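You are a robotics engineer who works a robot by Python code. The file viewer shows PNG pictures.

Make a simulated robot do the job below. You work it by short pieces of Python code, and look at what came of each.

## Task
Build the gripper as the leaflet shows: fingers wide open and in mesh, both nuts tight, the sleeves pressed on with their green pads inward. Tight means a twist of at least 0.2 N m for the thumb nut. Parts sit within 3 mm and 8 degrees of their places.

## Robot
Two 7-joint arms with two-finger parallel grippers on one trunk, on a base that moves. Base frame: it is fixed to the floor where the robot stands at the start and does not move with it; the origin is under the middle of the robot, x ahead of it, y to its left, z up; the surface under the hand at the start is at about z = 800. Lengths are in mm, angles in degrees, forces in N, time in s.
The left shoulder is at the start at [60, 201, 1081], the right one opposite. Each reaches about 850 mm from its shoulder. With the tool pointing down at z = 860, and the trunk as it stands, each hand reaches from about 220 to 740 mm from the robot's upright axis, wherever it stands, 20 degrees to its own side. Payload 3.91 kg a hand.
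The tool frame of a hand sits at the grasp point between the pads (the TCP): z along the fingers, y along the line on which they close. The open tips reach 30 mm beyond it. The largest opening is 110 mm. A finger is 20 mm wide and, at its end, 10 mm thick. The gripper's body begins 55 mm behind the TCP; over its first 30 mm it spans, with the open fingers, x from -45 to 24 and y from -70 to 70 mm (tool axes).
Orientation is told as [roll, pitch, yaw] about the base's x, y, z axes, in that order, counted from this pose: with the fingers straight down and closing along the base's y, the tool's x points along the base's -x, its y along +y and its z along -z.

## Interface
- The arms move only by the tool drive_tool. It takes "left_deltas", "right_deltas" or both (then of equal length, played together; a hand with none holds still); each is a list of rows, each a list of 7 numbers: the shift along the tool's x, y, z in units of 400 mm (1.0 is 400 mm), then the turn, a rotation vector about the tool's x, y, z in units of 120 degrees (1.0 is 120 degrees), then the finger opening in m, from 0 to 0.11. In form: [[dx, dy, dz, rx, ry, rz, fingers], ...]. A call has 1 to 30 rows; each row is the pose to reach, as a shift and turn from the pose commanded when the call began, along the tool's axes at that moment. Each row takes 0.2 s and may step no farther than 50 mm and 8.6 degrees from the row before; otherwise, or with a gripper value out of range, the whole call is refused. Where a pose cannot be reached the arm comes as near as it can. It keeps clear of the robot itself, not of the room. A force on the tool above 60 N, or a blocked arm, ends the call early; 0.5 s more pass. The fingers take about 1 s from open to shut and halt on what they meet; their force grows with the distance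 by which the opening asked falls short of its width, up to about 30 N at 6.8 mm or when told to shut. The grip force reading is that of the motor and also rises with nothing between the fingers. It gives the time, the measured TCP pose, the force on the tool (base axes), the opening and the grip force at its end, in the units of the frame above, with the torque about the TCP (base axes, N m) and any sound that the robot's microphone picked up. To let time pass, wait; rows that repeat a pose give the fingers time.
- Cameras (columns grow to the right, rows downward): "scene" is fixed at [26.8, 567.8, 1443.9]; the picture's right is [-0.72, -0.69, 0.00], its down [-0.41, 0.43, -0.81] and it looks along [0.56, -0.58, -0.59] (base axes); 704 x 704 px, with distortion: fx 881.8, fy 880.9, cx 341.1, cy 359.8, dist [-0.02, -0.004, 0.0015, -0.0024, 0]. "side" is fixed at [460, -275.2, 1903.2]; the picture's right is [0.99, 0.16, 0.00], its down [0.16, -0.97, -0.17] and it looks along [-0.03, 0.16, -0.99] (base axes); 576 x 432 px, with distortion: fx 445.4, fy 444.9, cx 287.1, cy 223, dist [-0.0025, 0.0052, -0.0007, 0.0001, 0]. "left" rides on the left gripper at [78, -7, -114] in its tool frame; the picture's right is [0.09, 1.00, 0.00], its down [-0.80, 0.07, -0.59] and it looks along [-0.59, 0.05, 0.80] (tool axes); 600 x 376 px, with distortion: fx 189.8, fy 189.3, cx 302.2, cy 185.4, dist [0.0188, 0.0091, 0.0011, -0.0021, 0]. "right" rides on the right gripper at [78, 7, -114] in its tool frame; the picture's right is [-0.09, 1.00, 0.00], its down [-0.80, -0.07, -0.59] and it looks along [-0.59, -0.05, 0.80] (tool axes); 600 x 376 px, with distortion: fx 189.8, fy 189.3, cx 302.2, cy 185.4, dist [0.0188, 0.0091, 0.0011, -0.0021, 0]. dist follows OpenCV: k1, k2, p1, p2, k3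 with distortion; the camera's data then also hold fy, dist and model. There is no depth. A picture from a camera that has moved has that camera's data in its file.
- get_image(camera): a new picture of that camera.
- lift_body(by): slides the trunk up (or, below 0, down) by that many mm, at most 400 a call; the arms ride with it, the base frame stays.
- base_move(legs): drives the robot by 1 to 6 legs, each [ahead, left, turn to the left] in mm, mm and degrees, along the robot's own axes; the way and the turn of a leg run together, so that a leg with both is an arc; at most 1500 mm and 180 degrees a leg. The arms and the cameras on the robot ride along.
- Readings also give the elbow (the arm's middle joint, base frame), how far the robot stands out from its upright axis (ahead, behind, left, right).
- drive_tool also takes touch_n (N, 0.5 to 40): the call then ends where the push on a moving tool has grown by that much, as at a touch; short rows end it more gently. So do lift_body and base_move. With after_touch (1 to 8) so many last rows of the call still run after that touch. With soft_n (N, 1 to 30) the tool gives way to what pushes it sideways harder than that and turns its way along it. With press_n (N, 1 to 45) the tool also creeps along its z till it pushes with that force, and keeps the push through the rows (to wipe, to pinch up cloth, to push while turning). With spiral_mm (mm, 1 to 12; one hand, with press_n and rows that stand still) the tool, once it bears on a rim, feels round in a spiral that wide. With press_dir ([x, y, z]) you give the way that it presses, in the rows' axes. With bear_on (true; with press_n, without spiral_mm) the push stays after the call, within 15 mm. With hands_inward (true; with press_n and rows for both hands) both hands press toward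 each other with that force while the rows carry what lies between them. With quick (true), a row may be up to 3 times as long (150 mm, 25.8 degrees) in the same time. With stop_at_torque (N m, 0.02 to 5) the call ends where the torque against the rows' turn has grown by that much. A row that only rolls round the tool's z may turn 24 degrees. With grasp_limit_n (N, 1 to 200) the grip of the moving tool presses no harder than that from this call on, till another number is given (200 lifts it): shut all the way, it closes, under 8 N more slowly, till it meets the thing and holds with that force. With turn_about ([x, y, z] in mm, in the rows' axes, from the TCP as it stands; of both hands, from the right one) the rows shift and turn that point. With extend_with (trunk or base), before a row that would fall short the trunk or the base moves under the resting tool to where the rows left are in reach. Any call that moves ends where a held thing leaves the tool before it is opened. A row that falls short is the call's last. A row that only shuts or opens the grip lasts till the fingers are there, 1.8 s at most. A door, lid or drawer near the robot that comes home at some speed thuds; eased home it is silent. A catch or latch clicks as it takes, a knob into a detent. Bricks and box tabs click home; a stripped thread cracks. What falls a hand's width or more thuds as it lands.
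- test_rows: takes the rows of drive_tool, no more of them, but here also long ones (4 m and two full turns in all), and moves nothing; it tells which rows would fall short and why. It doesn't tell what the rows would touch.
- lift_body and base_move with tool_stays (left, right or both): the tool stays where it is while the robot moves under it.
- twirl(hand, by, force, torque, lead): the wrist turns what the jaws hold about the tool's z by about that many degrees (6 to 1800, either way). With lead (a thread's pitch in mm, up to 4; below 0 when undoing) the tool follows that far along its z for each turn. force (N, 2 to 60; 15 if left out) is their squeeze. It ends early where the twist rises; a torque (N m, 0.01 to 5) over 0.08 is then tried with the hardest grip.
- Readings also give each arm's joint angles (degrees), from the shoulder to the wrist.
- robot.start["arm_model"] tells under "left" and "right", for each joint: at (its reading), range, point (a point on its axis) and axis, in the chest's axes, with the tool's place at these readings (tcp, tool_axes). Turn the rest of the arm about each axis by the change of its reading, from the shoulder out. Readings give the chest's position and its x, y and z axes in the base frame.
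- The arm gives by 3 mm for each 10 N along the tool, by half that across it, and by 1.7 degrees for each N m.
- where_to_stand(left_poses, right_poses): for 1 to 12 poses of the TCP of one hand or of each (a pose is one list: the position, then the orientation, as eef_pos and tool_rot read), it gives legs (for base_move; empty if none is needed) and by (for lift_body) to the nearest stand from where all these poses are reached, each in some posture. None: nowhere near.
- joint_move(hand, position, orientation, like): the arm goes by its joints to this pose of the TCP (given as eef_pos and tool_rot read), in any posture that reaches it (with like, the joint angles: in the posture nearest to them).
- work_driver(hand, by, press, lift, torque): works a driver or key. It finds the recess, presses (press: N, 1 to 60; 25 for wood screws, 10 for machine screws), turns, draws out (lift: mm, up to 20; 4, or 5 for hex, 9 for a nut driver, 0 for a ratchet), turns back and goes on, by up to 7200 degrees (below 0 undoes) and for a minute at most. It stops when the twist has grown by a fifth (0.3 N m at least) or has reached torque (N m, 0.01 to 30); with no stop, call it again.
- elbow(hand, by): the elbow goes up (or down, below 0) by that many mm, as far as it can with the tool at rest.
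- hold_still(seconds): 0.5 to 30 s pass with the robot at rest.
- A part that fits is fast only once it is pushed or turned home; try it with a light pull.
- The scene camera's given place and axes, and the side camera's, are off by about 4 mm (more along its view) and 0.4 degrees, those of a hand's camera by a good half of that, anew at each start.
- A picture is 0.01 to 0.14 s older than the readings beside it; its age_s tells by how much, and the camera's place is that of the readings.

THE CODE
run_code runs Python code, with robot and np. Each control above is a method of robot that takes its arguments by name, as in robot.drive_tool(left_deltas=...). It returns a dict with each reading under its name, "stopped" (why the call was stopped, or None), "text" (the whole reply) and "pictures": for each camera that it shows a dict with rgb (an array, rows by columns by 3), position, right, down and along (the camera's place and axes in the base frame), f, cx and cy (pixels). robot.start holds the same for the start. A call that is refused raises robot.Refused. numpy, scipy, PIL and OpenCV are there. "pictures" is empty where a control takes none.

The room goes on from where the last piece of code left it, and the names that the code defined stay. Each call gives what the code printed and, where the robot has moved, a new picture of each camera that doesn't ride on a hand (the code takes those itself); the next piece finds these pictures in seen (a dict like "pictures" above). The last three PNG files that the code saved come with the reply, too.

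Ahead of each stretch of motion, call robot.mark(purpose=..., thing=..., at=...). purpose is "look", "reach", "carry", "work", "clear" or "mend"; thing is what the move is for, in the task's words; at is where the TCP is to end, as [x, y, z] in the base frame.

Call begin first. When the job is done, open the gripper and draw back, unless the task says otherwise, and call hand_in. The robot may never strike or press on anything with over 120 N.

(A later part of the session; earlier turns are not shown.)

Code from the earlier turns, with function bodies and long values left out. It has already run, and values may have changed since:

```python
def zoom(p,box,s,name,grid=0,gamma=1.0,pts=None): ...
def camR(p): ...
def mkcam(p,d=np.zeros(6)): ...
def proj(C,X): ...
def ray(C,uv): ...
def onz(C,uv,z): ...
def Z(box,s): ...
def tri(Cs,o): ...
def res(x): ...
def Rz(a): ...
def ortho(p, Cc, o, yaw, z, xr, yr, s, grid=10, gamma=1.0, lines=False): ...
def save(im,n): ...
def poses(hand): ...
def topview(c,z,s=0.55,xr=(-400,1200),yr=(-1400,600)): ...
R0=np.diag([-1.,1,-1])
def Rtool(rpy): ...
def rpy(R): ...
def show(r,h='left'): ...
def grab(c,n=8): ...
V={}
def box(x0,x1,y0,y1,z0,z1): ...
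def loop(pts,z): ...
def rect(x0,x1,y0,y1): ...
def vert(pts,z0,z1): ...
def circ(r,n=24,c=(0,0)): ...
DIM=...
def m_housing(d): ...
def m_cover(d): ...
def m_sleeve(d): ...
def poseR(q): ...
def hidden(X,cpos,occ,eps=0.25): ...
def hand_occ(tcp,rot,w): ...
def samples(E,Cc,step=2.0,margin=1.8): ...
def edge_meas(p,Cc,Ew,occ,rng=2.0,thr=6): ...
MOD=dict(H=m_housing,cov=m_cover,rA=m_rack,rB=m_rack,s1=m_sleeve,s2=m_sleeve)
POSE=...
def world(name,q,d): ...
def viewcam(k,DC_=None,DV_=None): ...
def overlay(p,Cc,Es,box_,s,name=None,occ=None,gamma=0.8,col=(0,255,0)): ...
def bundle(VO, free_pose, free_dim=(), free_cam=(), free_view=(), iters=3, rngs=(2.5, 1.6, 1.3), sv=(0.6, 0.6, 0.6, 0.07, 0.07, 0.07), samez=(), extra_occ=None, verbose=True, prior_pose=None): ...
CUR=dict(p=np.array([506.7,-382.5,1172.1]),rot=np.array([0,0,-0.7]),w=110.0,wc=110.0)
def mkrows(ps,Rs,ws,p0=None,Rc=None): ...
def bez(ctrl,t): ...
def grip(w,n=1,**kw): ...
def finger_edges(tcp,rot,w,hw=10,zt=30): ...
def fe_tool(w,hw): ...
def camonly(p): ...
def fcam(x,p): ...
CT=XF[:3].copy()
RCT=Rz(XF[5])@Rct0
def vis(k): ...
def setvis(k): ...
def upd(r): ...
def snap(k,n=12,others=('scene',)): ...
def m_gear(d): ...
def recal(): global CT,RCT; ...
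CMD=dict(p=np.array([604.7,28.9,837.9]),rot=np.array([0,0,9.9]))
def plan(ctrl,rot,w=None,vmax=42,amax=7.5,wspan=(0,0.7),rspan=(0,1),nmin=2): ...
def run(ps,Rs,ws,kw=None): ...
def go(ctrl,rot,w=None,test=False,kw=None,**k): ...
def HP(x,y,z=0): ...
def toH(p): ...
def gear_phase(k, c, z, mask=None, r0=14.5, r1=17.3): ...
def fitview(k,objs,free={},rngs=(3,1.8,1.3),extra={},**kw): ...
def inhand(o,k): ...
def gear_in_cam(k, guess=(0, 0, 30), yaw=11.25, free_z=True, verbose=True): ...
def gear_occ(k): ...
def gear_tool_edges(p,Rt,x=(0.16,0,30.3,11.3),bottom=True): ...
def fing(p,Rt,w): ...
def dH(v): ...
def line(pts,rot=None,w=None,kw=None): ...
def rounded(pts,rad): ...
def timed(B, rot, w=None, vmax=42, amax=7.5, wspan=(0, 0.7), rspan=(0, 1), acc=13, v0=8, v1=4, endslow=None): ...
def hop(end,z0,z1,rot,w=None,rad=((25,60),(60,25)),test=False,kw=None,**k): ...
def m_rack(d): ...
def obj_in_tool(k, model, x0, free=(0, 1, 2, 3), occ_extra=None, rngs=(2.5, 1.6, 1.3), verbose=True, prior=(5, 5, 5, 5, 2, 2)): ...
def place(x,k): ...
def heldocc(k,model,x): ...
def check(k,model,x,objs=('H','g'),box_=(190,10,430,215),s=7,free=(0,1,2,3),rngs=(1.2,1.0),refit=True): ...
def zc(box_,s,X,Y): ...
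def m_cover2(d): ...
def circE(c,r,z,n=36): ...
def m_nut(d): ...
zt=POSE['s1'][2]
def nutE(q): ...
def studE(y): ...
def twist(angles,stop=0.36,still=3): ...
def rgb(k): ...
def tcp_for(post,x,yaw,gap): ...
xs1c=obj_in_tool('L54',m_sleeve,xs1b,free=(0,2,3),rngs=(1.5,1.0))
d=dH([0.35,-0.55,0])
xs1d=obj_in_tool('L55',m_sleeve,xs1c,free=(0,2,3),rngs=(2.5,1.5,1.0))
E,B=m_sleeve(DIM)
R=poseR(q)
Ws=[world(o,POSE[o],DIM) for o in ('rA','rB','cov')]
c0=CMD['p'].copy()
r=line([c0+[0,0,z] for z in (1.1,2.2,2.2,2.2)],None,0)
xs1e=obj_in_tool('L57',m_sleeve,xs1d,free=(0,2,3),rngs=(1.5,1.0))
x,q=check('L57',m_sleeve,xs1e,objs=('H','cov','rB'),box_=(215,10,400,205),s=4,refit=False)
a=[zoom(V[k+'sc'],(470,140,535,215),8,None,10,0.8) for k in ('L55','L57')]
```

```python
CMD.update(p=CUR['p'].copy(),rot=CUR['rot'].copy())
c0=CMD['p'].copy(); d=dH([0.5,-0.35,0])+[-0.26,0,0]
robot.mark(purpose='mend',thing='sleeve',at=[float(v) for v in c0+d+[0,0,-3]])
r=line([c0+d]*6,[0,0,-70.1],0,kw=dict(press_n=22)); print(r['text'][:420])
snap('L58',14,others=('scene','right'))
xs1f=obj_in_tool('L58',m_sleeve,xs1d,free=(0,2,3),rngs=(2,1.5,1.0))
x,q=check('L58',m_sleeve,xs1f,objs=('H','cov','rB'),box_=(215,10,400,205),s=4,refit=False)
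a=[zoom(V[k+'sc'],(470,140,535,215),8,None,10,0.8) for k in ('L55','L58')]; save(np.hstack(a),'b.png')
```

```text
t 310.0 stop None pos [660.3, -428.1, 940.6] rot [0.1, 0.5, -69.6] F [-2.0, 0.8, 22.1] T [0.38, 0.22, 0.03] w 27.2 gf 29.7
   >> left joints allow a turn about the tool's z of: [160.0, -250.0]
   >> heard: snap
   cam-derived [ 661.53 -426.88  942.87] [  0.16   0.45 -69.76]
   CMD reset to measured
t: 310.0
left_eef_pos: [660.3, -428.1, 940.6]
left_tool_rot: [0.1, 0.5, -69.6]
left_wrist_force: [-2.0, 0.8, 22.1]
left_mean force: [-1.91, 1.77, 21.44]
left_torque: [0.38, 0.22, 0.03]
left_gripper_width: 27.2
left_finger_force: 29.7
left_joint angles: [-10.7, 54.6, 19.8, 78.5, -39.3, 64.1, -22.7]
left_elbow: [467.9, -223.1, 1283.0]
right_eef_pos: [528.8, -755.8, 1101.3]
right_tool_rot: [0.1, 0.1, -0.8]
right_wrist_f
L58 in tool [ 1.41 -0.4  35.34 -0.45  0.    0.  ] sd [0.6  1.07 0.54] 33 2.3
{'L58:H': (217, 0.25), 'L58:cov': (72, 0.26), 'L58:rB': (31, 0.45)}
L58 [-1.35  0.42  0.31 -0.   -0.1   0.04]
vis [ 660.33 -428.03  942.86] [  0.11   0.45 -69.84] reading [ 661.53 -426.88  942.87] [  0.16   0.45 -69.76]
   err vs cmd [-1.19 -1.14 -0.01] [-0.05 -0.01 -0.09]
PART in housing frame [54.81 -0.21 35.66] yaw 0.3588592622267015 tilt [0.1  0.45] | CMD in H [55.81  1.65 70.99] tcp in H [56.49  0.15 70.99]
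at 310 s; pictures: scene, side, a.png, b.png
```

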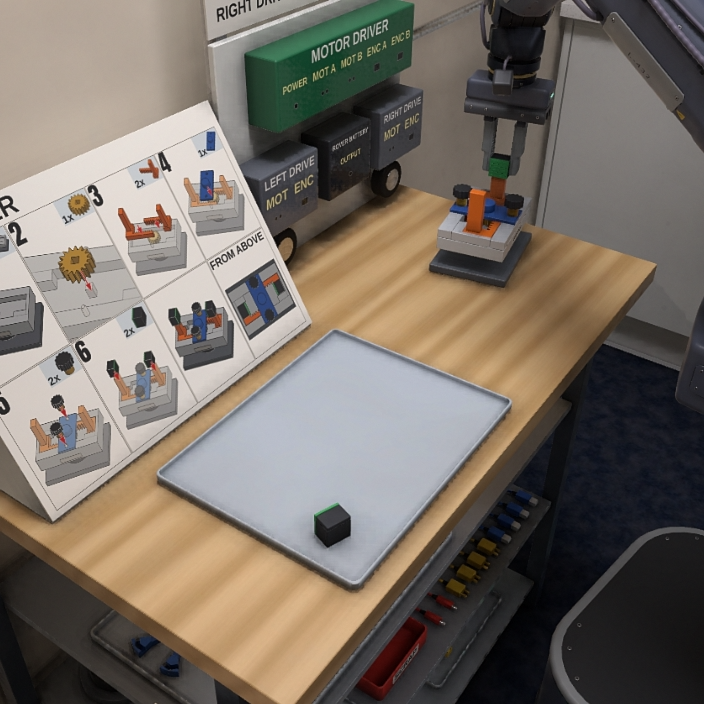

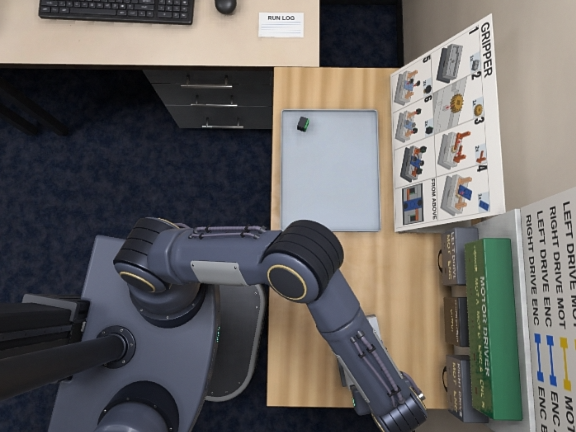

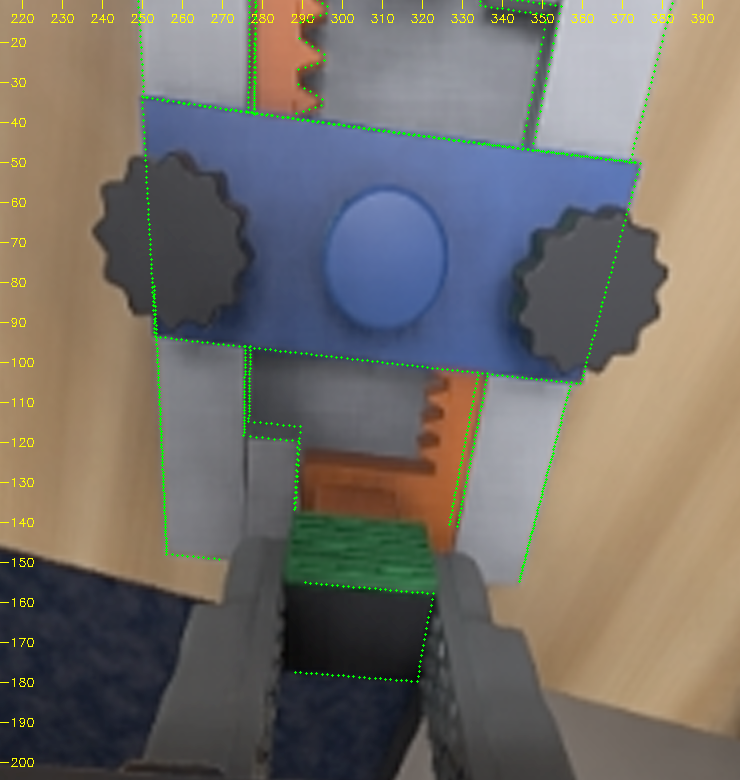

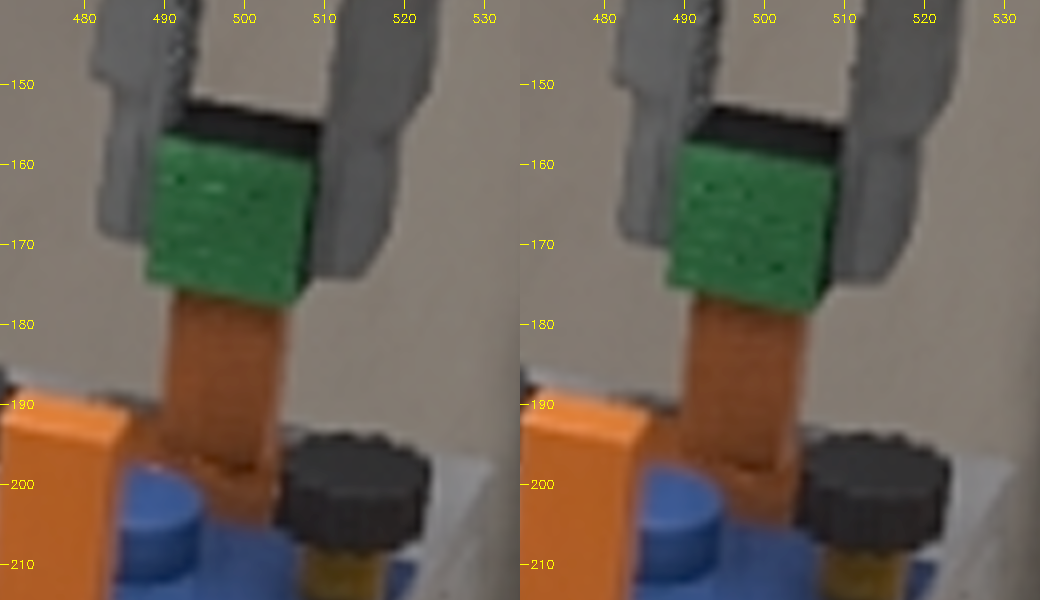

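```python
robot.mark(purpose='clear',thing='sleeve',at=[float(v) for v in CUR['p']])
r=grip(42); print(r['text'][:200])
snap('L59',14,others=('scene','right'))
POSE['s1_0']=POSE['s1'].copy(); MOD['s1_0']=MOD['s1']
POSE['s1']=np.r_[HP(55.0,-0.2,35.7),POSE['H'][3]+0.3]
fitview('L59',['H','cov','rB'],extra_occ={'L59':[world('s1',POSE['s1'],DIM)[1],world('rA',POSE['rA'],DIM)[1]]})
M=bundle({k:['H','cov','rA','rB','s1'] for k in ('L59','L59sc')},{'rA':[0,1,3],'rB':[0,1,3],'s1':[0,1,2,3]},(),(),[],iters=3,rngs=(2,1.5,1.2))
for o in ('rA','rB','s1'): print(o,toH(POSE[o]),POSE[o][3]-POSE['H'][3])
Ws=[world(o,POSE[o],DIM) for o in ('H','cov','rA','rB','s1')]
overlay(V['L59'],viewcam('L59'),[w[0] for w in Ws],(215,10,400,205),5,'a.png',[w[1] for w in Ws])
overlay(V['L59sc'],viewcam('L59sc'),[w[0] for w in Ws[2:]],(455,135,545,235),10,'b.png',[w[1] for w in Ws])
```

```text
t 311.7 stop None pos [659.2, -428.7, 940.9] rot [0.0, 0.6, -69.6] F [0.4, 0.2, -0.6] T [0.0, -0.04, -0.01] w 42.0 gf 0.0
   >> left joints allow a turn about the tool's z of: [160.0, -250.0]
   cam-derived [ 661.91 -428.97  944.11] [  0.01   0.56 -69.72]
t: 311.7
left_eef_pos: [659.2, -428.7, 940.9]
left_tool_rot: [0.0, 0.6, -69.6]
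left_wrist_force: [0.4, 0.2, -0.6]
left_mean force: [-0.16, 0.13, -0.02]
left_torque: [0.0, -0.04, -0.01]
left_gripper_wi
{'L59:H': (200, 0.23), 'L59:cov': (70, 0.29), 'L59:rB': (29, 0.36)}
L59 [-1.06 -0.88 -0.17  0.07 -0.09  0.07]
vis [ 660.37 -428.67  943.64] [ -0.03   0.62 -69.83] reading [ 661.91 -428.97  944.11] [  0.01   0.56 -69.72]
   err vs cmd [-1.16 -1.78  0.77] [-0.19  0.17 -0.08]
{'L59:H': (201, 0.23), 'L59:cov': (70, 0.29), 'L59:rA': (77, 0.1), 'L59:rB': (31, 0.14), 'L59:s1': (49, 0.19), 'L59sc:H': (196, 0.24), 'L59sc:cov': (72, 0.26), 'L59sc:rA': (21, 0.28), 'L59sc:rB': (84, 0.33), 'L59sc:s1': (35, 0.13)}
rA [ 659.66 -427.4   859.97  -70.25] sd [0.17 0.16 0.41]
rB [ 622.88 -321.37  859.97  109.77] sd [0.23 0.16 0.45]
s1 [ 659.79 -427.13  908.17  -70.  ] sd [0.19 0.23 0.35 0.86]
rA [ 55.68  -0.28 -11.9 ] 0.3960360129353262
rB [-56.55   0.15 -11.9 ] 180.4202849473283
s1 [55.47 -0.06 36.3 ] 0.6475163970021782
at 312 s; pictures: scene, side, a.png, b.png
```

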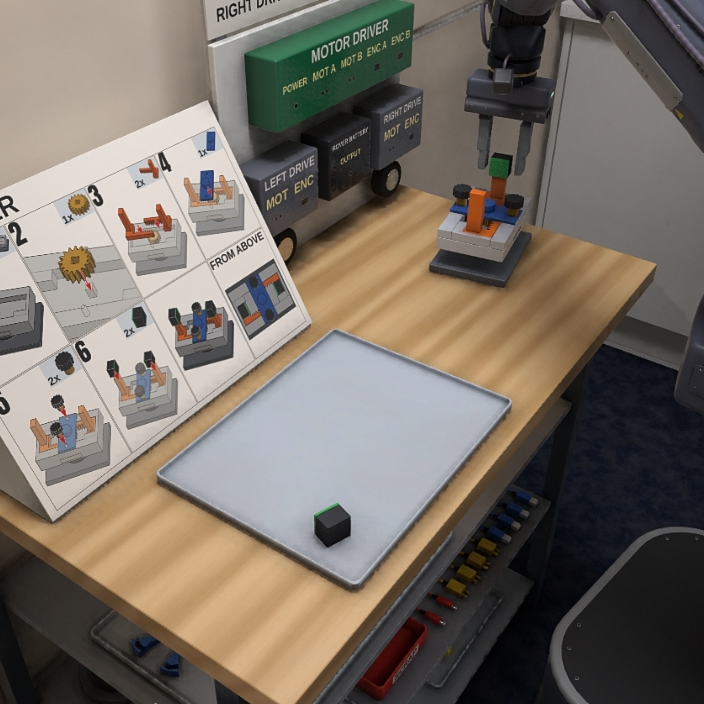

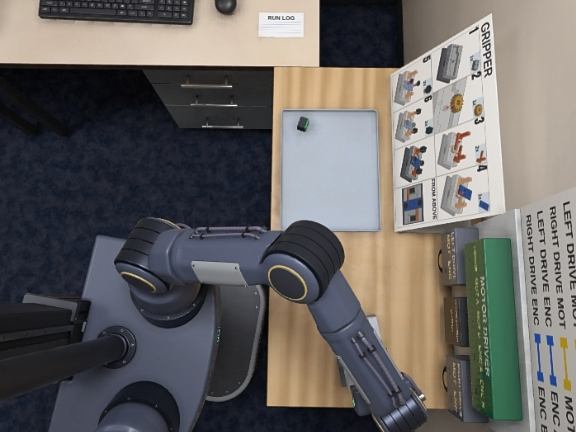

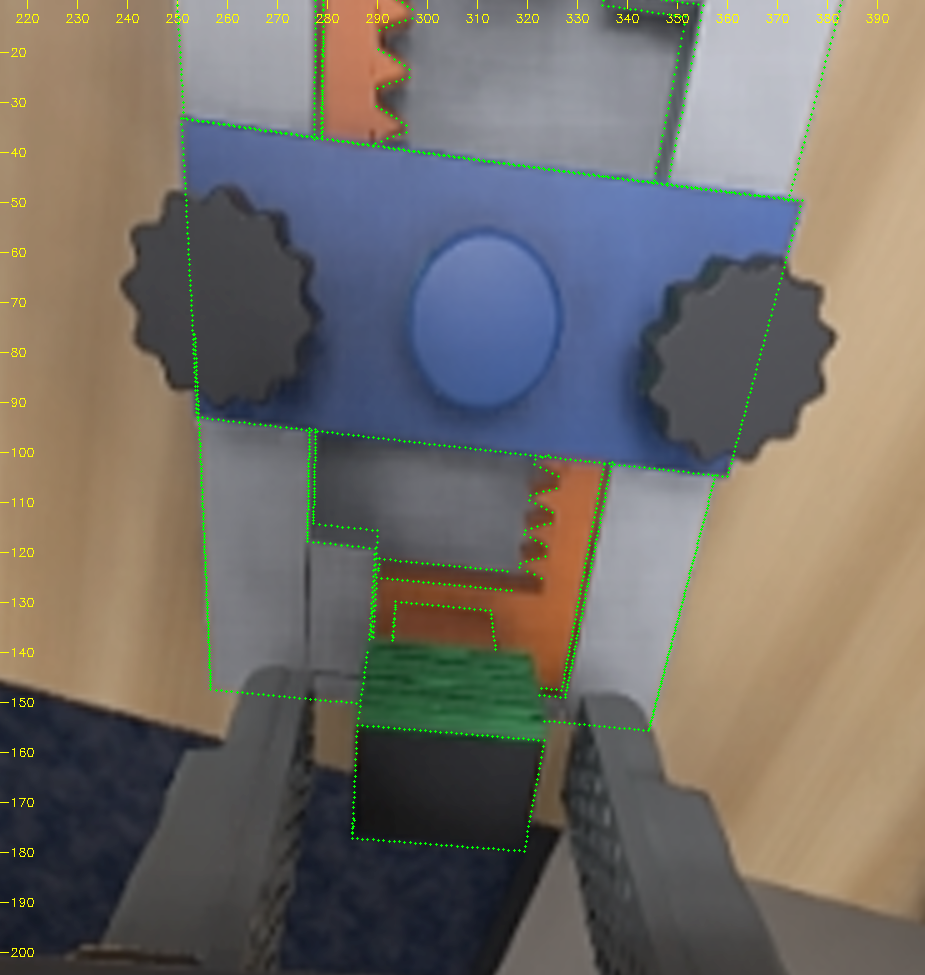

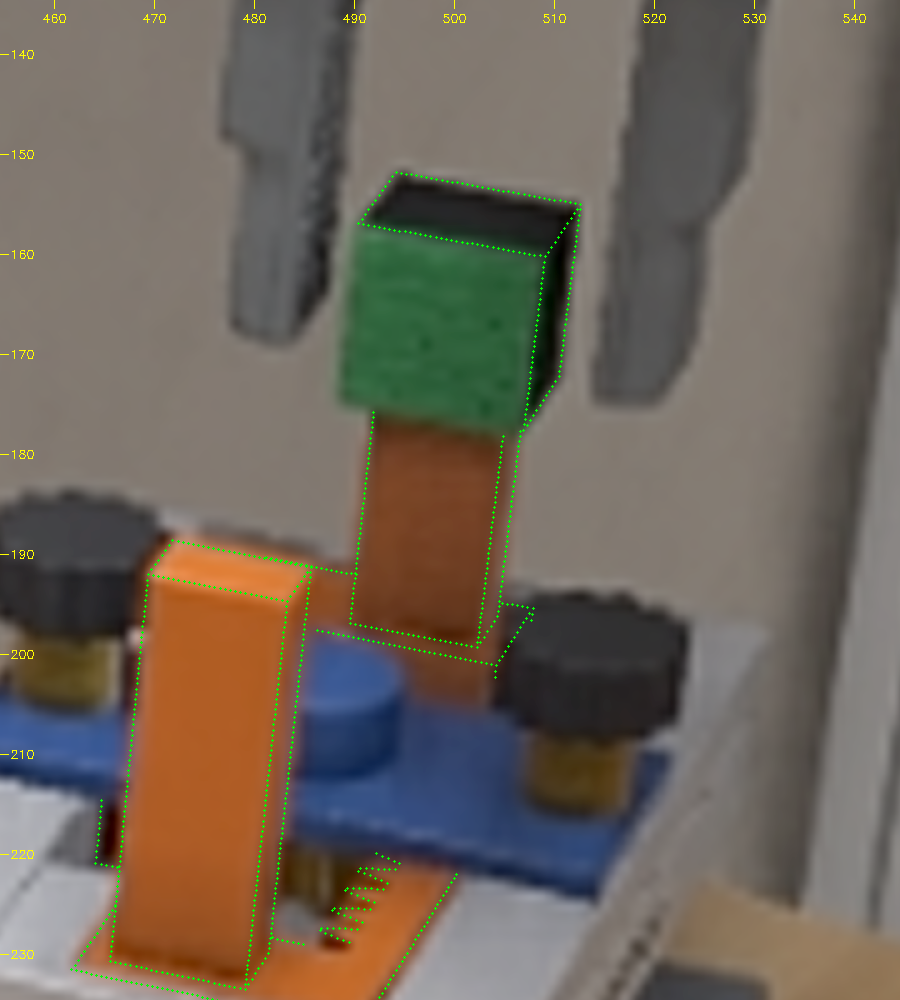

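```python
CMD.update(p=CUR['p'].copy(),rot=CUR['rot'].copy())
s2=POSE['s2']; yaw2=s2[3]-180; endp=np.array([s2[0],s2[1],zt+38.5])
kw_=dict(rad=((28,50),(70,45)),vmax=44,amax=7.5,rspan=(0.06,0.88),endslow=(10,7),v1=3,wspan=(0.15,0.7))
P=hop(endp,1008,935,[0,0,yaw2],40,test=True,**kw_); print(P.round(1))
```

```text
22 every row is in reach
[[ 660.4 -428.7  957.5  -69.8   42. ]
 [ 660.3 -428.4  983.7  -69.8   42. ]
 [ 649.5 -401.6 1003.1  -67.4   42. ]
 [ 633.6 -362.2  999.7  -63.9   42. ]
 [ 617.7 -322.8  994.8  -60.1   41.8]
 [ 601.9 -283.5  990.   -56.    41.6]
 [ 586.  -244.1  985.1  -51.8   41.4]
 [ 570.2 -204.7  980.2  -47.4   41.1]
 [ 554.3 -165.4  975.3  -42.9   40.9]
 [ 538.5 -126.   970.4  -38.3   40.7]
 [ 522.6  -86.7  965.5  -33.8   40.5]
 [ 506.8  -47.3  960.6  -29.4   40.3]
 [ 490.9   -8.   955.7  -25.2   40.1]
 [ 475.1   31.4  950.8  -21.1   40. ]
 [ 459.2   70.8  946.   -17.3   40. ]
 [ 443.4  110.   940.3  -13.8   40. ]
 [ 429.7  144.2  924.6  -11.3   40. ]
 [ 423.9  158.5  897.3  -11.3   40. ]
 [ 423.7  159.   873.8  -11.3   40. ]
 [ 423.7  159.   858.8  -11.3   40. ]
 [ 423.7  159.   851.1  -11.3   40. ]
 [ 423.7  159.   845.2  -11.3   40. ]]
at 312 s; pictures: scene, side
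```

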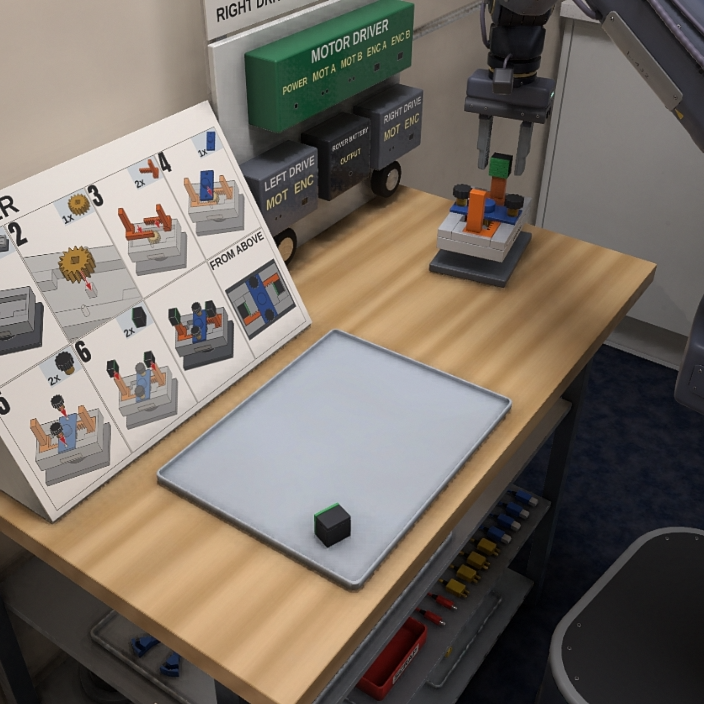

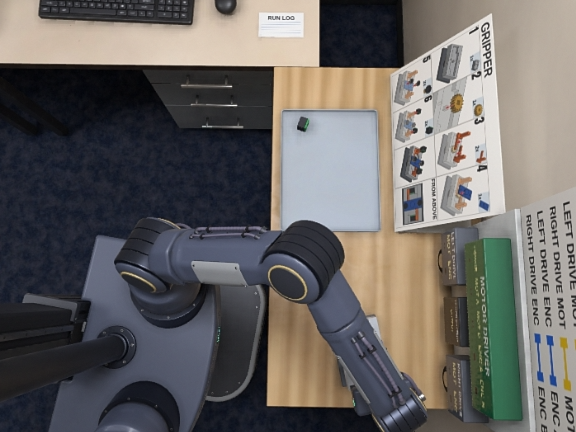

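```python
robot.mark(purpose='reach',thing='sleeve',at=[float(v) for v in endp])
r=hop(endp,1008,935,[0,0,yaw2],40,**kw_)
snap('L60',14,others=('scene',))
fitview('L60',['s2']); print(inhand('s2','L60'))
Ws=[world(o,POSE[o],DIM) for o in ('s2',)]
overlay(V['L60'],viewcam('L60'),[w[0] for w in Ws],(220,90,400,215),6,'a.png',[w[1] for w in Ws])
```

```text
t 316.4 stop None pos [425.6, 160.0, 833.2] rot [0.0, -0.3, -11.6] F [-0.9, -1.2, 23.1] T [0.12, 0.22, -0.03] w 39.2 gf 0.1
   >> left joints allow a turn about the tool's z of: [140.0, -280.0]
   cam-derived [426.19 159.43 836.54] [ -0.07  -0.3  -11.52]
   err vs cmd [ 2.46  0.48 -8.67] [-0.07 -0.3  -0.24]
{'L60:s2': (61, 0.14)}
L60 [-0.38  0.14  0.39 -0.01 -0.02 -0.  ]
vis [426.5  158.98 836.32] [ -0.09  -0.31 -11.52] reading [426.19 159.43 836.54] [ -0.07  -0.3  -11.52]
   err vs cmd [ 2.77  0.02 -8.89] [-0.09 -0.31 -0.25]
s2 in tool [ 2.87 -0.53 29.59] yaw rel 180.24539800985366
[ 2.87 -0.53 29.59]
at 316 s; pictures: scene, side, a.png
```

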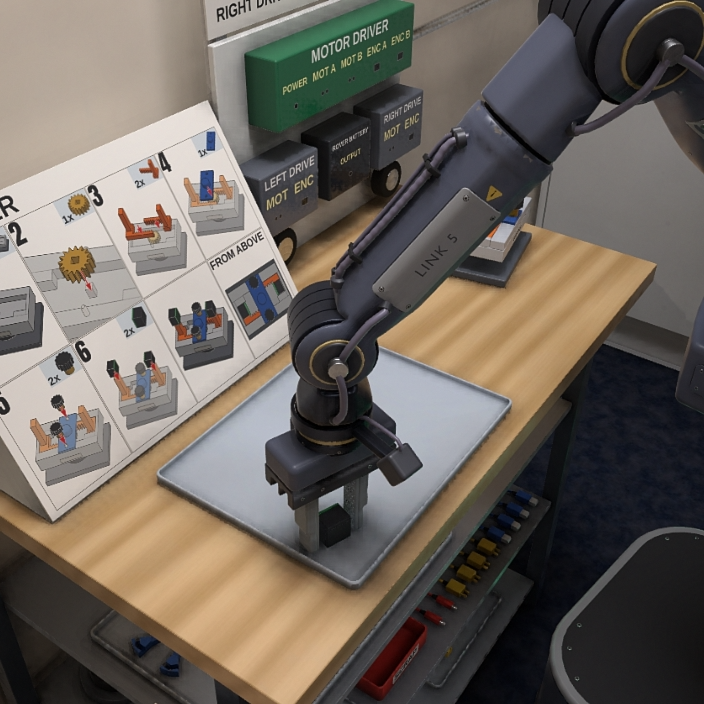

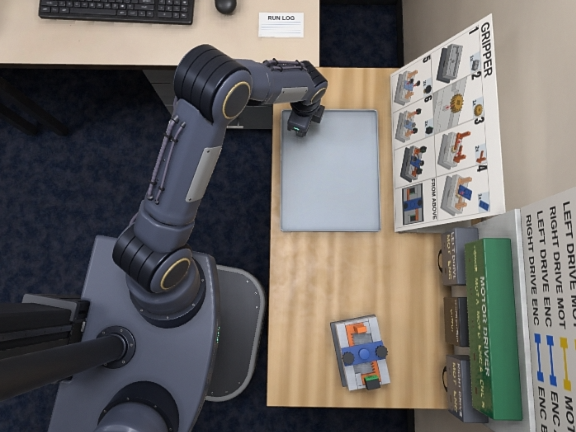

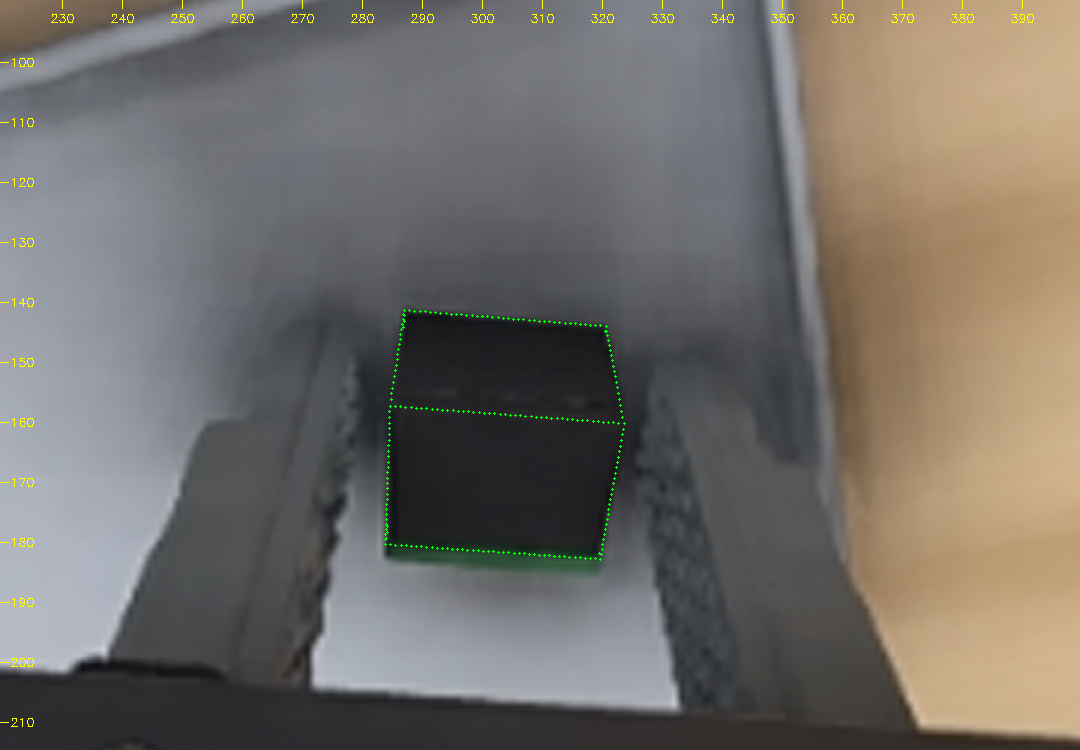

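```python
print(r['text'])
robot.mark(purpose='mend',thing='sleeve',at=[424.5,159.0,843.0])
c0=CMD['p'].copy()
r=line([c0+[0,0,7],c0+[-1.2,0,12]],None,40); print(r['text'])
snap('L61',14,others=('scene',))
fitview('L61',['s2']); print(inhand('s2','L61'))
overlay(V['L61'],viewcam('L61'),[w[0] for w in Ws],(220,90,400,215),6,'a.png',[w[1] for w in Ws])
```

```text
t: 316.4
left_eef_pos: [425.6, 160.0, 833.2]
left_tool_rot: [0.0, -0.3, -11.6]
left_wrist_force: [-0.9, -1.2, 23.1]
left_torque: [0.12, 0.22, -0.03]
left_gripper_width: 39.2
left_finger_force: 0.1
left_joint angles: [60.4, 35.5, -0.5, 89.1, -14.5, 38.6, -61.5]
left_elbow: [298.2, 10.9, 1281.4]
right_eef_pos: [528.9, -756.1, 1101.3]
right_tool_rot: [0.1, 0.1, -0.8]
right_wrist_force: [0.3, 0.2, 0.2]
right_torque: [-0.03, -0.04, -0.02]
right_gripper_width: 110.0
right_finger_force: 0.1
right_joint angles: [-10.5, 6.8, -16.0, 99.8, -18.9, 72.7, 0.2]
right_elbow: [229.0, -750.9, 1401.1]
left joints allow a turn about the tool's z of: [140.0, -280.0]
trunk travel left (down, up): [-526.0, 64.0]
robot x, y, heading: [135.5, -442.6, -0.7]
stands out: [443.0, 287.0, 665.0, 379.0]
chest position: [135.1, -441.5, 1082.0]
chest axes: [[0.9999, -0.0138, -0.0005], [0.0138, 0.9999, 0.0009], [0.0005, -0.0009, 1.0]]
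t 317.8 stop None pos [424.9, 158.7, 836.3] rot [-0.7, -0.4, -11.5] F [-0.4, 0.7, 0.2] T [-0.02, -0.04, -0.01] w 39.7 gf 0.0
   >> left joints allow a turn about the tool's z of: [140.0, -280.0]
   cam-derived [424.46 158.08 840.09] [ -0.84  -0.4  -11.56]
   err vs cmd [  1.93  -0.88 -17.13] [-0.84 -0.4  -0.28]
t: 317.8
left_eef_pos: [424.9, 158.7, 836.3]
left_tool_rot: [-0.7, -0.4, -11.5]
left_wrist_force: [-0.4, 0.7, 0.2]
left_torque: [-0.02, -0.04, -0.01]
left_gripper_width: 39.7
left_finger_force: 0.0
left_joint angles: [60.7, 34.7, -0.2, 89.6, -14.1, 39.4, -62.0]
left_elbow: [291.3, 10.8, 1288.5]
right_eef_pos: [528.6, -754.9, 1102.2]
right_tool_rot: [0.0, 0.1, -0.8]
right_wrist_force: [0.4, -0.6, 0.5]
right_torque: [0.01, 0.06, 0.02]
right_gripper_width: 110.0
right_finger_force: 0.1
right_joint angles: [-10.6, 6.7, -16.0, 99.7, -19.0, 72.9, 0.2]
right_elbow: [229.0, -750.9, 1401.1]
left joints allow a turn about the tool's z of: [140.0, -280.0]
trunk travel left (down, up): [-526.0, 64.0]
robot x, y, heading: [135.5, -442.5, -0.7]
stands out: [443.0, 287.0, 665.0, 378.0]
chest position: [136.0, -440.1, 1082.7]
chest axes: [[0.9999, -0.0138, -0.0012], [0.0138, 0.9999, -0.0007], [0.0012, 0.0007, 1.0]]
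{'L61:s2': (59, 0.19)}
L61 [ 0.56 -0.34  0.8   0.    0.02  0.  ]
vis [424.72 158.64 839.23] [ -0.82  -0.39 -11.55] reading [424.46 158.08 840.09] [ -0.84  -0.4  -11.56]
   err vs cmd [  2.2   -0.32 -17.99] [-0.82 -0.39 -0.27]
s2 in tool [ 1.26  0.58 32.5 ] yaw rel 180.27174656125055
[ 1.26  0.58 32.5 ]
at 318 s; pictures: scene, side, a.png
```

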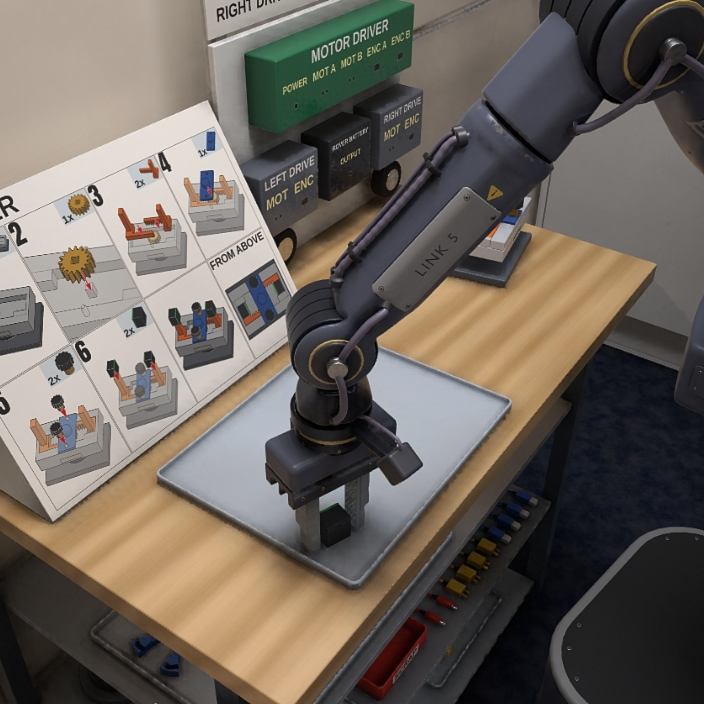

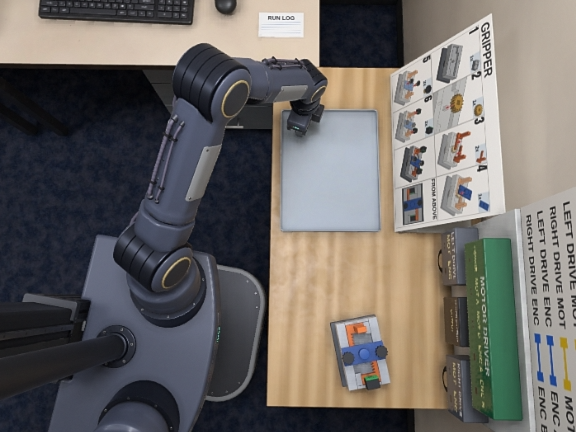

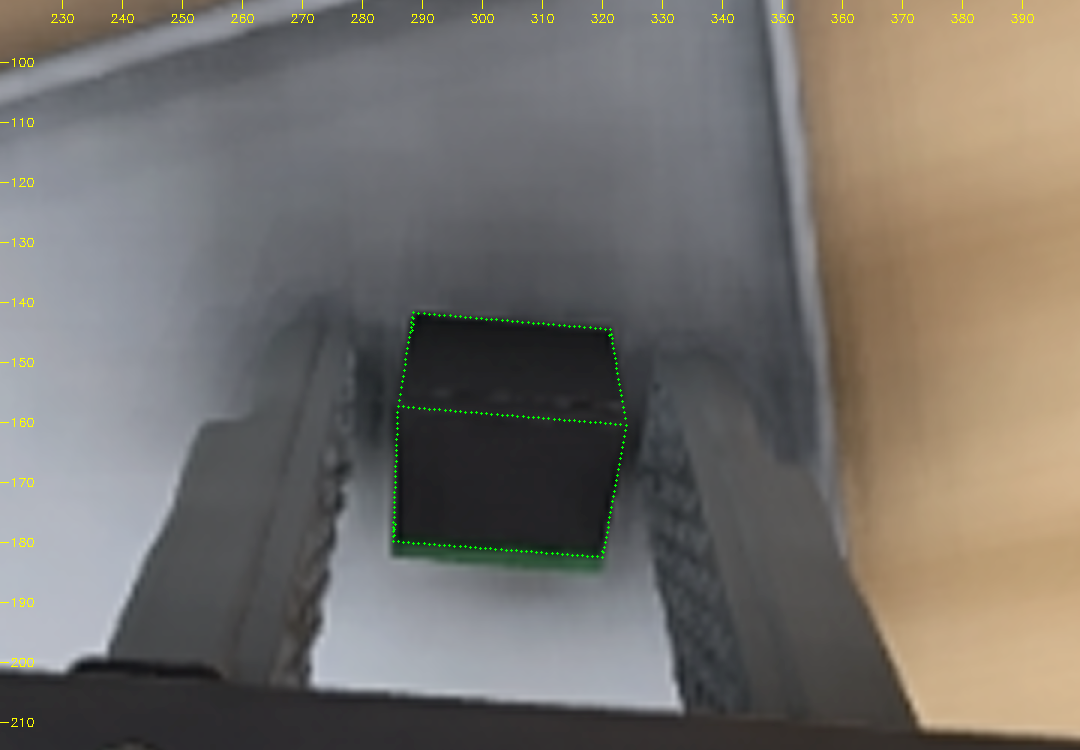

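```python
CMD.update(p=CUR['p'].copy(),rot=CUR['rot'].copy())
c0=CMD['p'].copy(); tgt=np.array([s2[0]+0.3,s2[1],c0[2]+1.5])
robot.mark(purpose='reach',thing='sleeve',at=[float(v) for v in tgt])
Rt_=Rtool([0,0,yaw2])
r=run(np.array([tgt,tgt]),[Rt_,Rt_],[40,0])
print(r['left_gripper_width'],r['left_finger_force'])
snap('L62',14,others=('scene',))
xs2=obj_in_tool('L62',m_sleeve,np.r_[0.3,-0.4,34,180],free=(0,1,2,3))
E,B=m_sleeve(DIM); Cc=camonly(V['L62']); Cc['c']=CT; Cc['R']=RCT; R=R0@poseR(xs2)
overlay(V['L62'],Cc,[E@R.T+xs2[:3]],(250,115,360,205),10,'a.png',[(R,xs2[:3],B)],gamma=0.6)
```

```text
t 318.7 stop None pos [423.5, 159.7, 836.5] rot [0.3, -0.1, -11.1] F [0.2, 0.8, 0.9] T [0.02, 0.02, 0.01] w 26.9 gf 30.1
   >> left joints allow a turn about the tool's z of: [140.0, -280.0]
   cam-derived [424.48 158.42 840.23] [  0.31  -0.18 -10.98]
   err vs cmd [ 0.45 -0.54 -0.5 ] [ 0.31 -0.18  0.29]
26.9 30.1
L62 in tool [  1.55  -0.42  31.86 181.2    0.     0.  ] sd [0.32 5.   0.55 0.57] 39 5.8
at 319 s; pictures: scene, side, a.png
```

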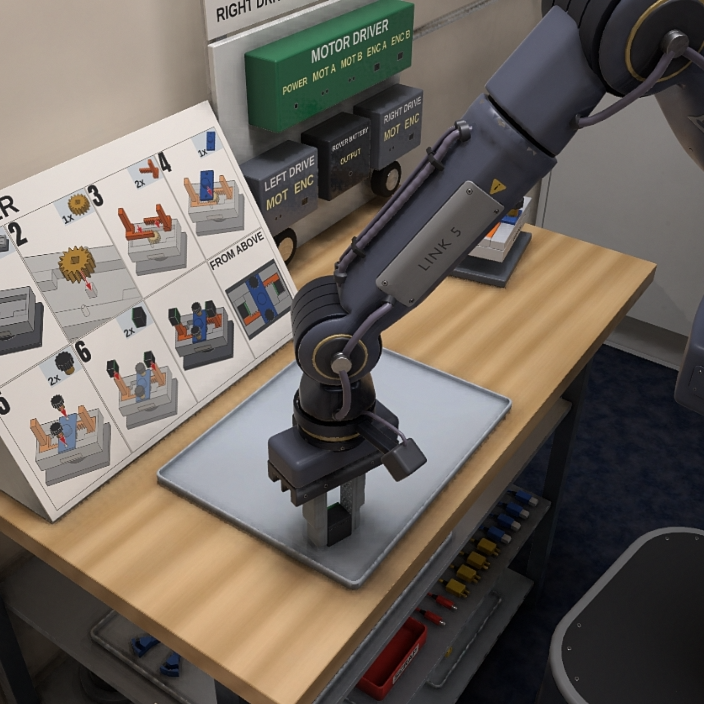

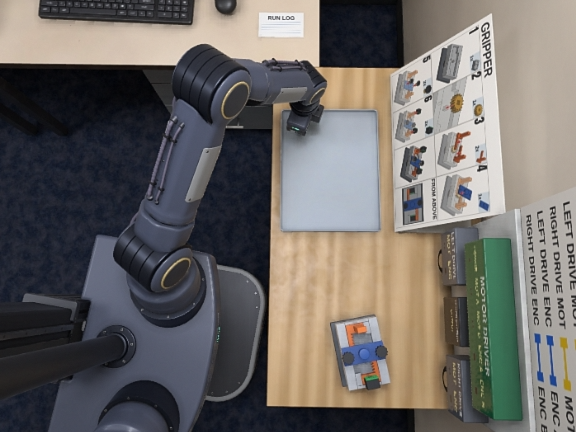

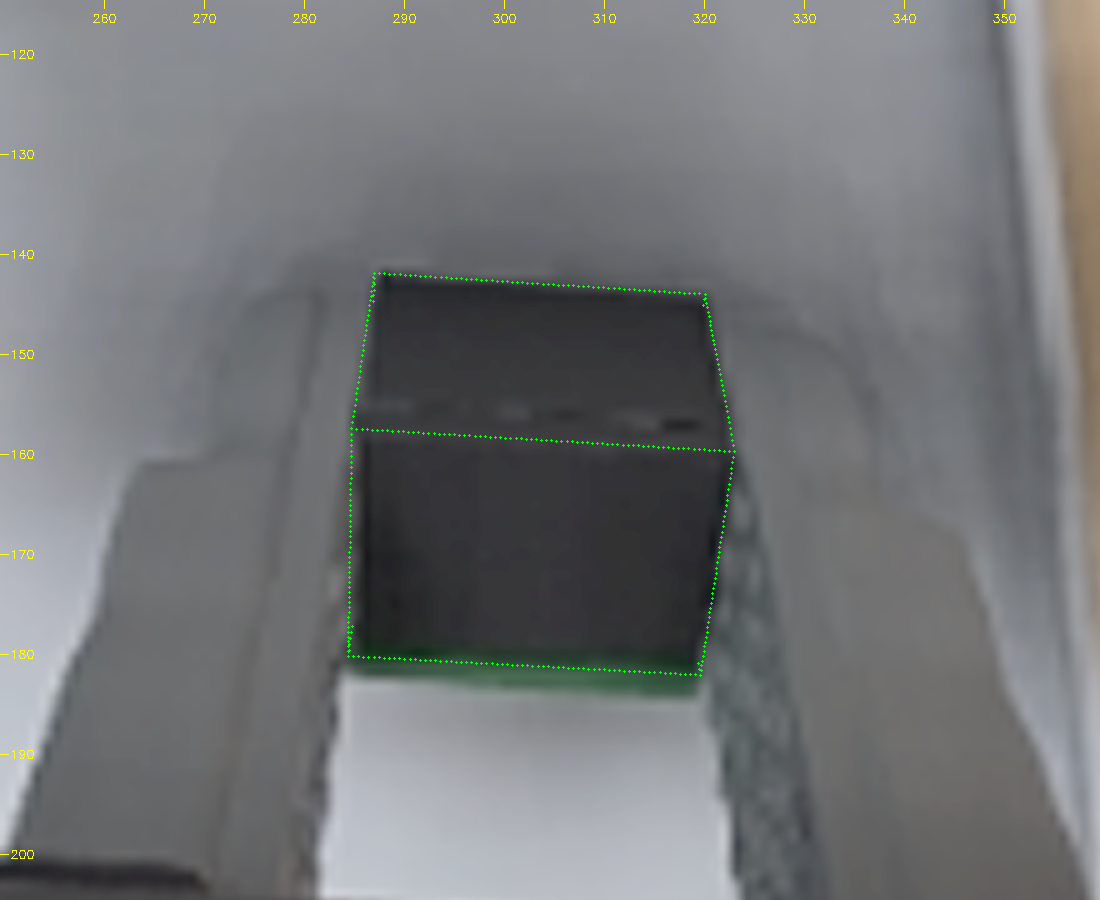

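```python
xs2=np.r_[1.2,-0.4,32.5,180.3,0,0]
yawB=POSE['H'][3]+0.1
endp=tcp_for('rB',xs2,yawB,16); print(endp)
kw_=dict(rad=((55,70),(45,24)),vmax=36,amax=7,rspan=(0.06,0.88),endslow=(8,5),v1=2)
P=hop(endp,950,1012,[0,0,yawB],0,test=True,**kw_); print(P.round(1)[-8:])
robot.mark(purpose='carry',thing='sleeve',at=[float(v) for v in endp])
r=hop(endp,950,1012,[0,0,yawB],0,**kw_)
snap('L63',14,others=('scene','right'))
xs2b=obj_in_tool('L63',m_sleeve,xs2,free=(0,2,3),rngs=(2,1.5,1.0))
x,q=check('L63',m_sleeve,xs2b,objs=('H','cov','rA','rB','s1'),box_=(225,95,385,215),s=7,refit=False)
print('post',toH(POSE['rB']))
E,B=m_sleeve(DIM); R=poseR(q); Ws=[world(o,POSE[o],DIM) for o in ('rA','rB','cov')]
overlay(V['L63sc'],viewcam('L63sc'),[w[0] for w in Ws]+[E@R.T+q[:3]],(440,140,525,240),10,'b.png',[w[1] for w in Ws]+[(R,q[:3],B)])
Cr=viewcam('L63ri'); uv=proj(Cr,q[:3]); u,v=int(uv[0]),int(uv[1]); print(uv)
zoom(V['L63ri'],(500,85,600,185),10,'c.png',10,0.7);
```

```text
[ 623.66 -322.37  977.43]
22 every row is in reach
[[ 578.  -212.3  997.8  -64.4    0. ]
 [ 591.3 -244.4 1002.   -67.9    0. ]
 [ 604.6 -276.3 1006.1  -70.6    0. ]
 [ 615.7 -303.1 1007.1  -70.6    0. ]
 [ 622.5 -319.6  998.4  -70.6    0. ]
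 [ 623.7 -322.4  987.1  -70.6    0. ]
 [ 623.7 -322.4  981.8  -70.6    0. ]
 [ 623.7 -322.4  977.4  -70.6    0. ]]
t 324.0 stop None pos [624.4, -322.7, 974.2] rot [0.2, 0.2, -70.7] F [0.6, 0.0, 0.3] T [-0.03, -0.01, 0.02] w 26.9 gf 30.2
   >> left joints allow a turn about the tool's z of: [160.0, -280.0]
   cam-derived [ 623.42 -322.41  976.2 ] [  0.1    0.12 -70.61]
   err vs cmd [-0.24 -0.04 -1.24] [ 0.1   0.12 -0.06]
L63 in tool [  1.85  -0.4   31.31 180.9    0.     0.  ] sd [0.42 0.75 0.66] 30 1.8
{'L63:H': (145, 0.19), 'L63:cov': (1, 0.19), 'L63:rA': (15, 0.09), 'L63:rB': (54, 0.5)}
L63 [ 0.47  0.36  0.16 -0.01  0.01  0.03]
vis [ 624.03 -322.58  976.3 ] [  0.13   0.11 -70.63] reading [ 623.42 -322.41  976.2 ] [  0.1    0.12 -70.61]
   err vs cmd [ 0.37 -0.21 -1.13] [ 0.13  0.11 -0.08]
PART in housing frame [-56.94   0.51  73.12] yaw -179.07429560844128 tilt [-0.13 -0.11] | CMD in H [-55.35   0.55 105.56] tcp in H [-55.03   0.84 104.43]
post [-56.55   0.15 -11.9 ]
[609.49 147.1 ]
at 324 s; pictures: scene, side, a.png, b.png, c.png
```

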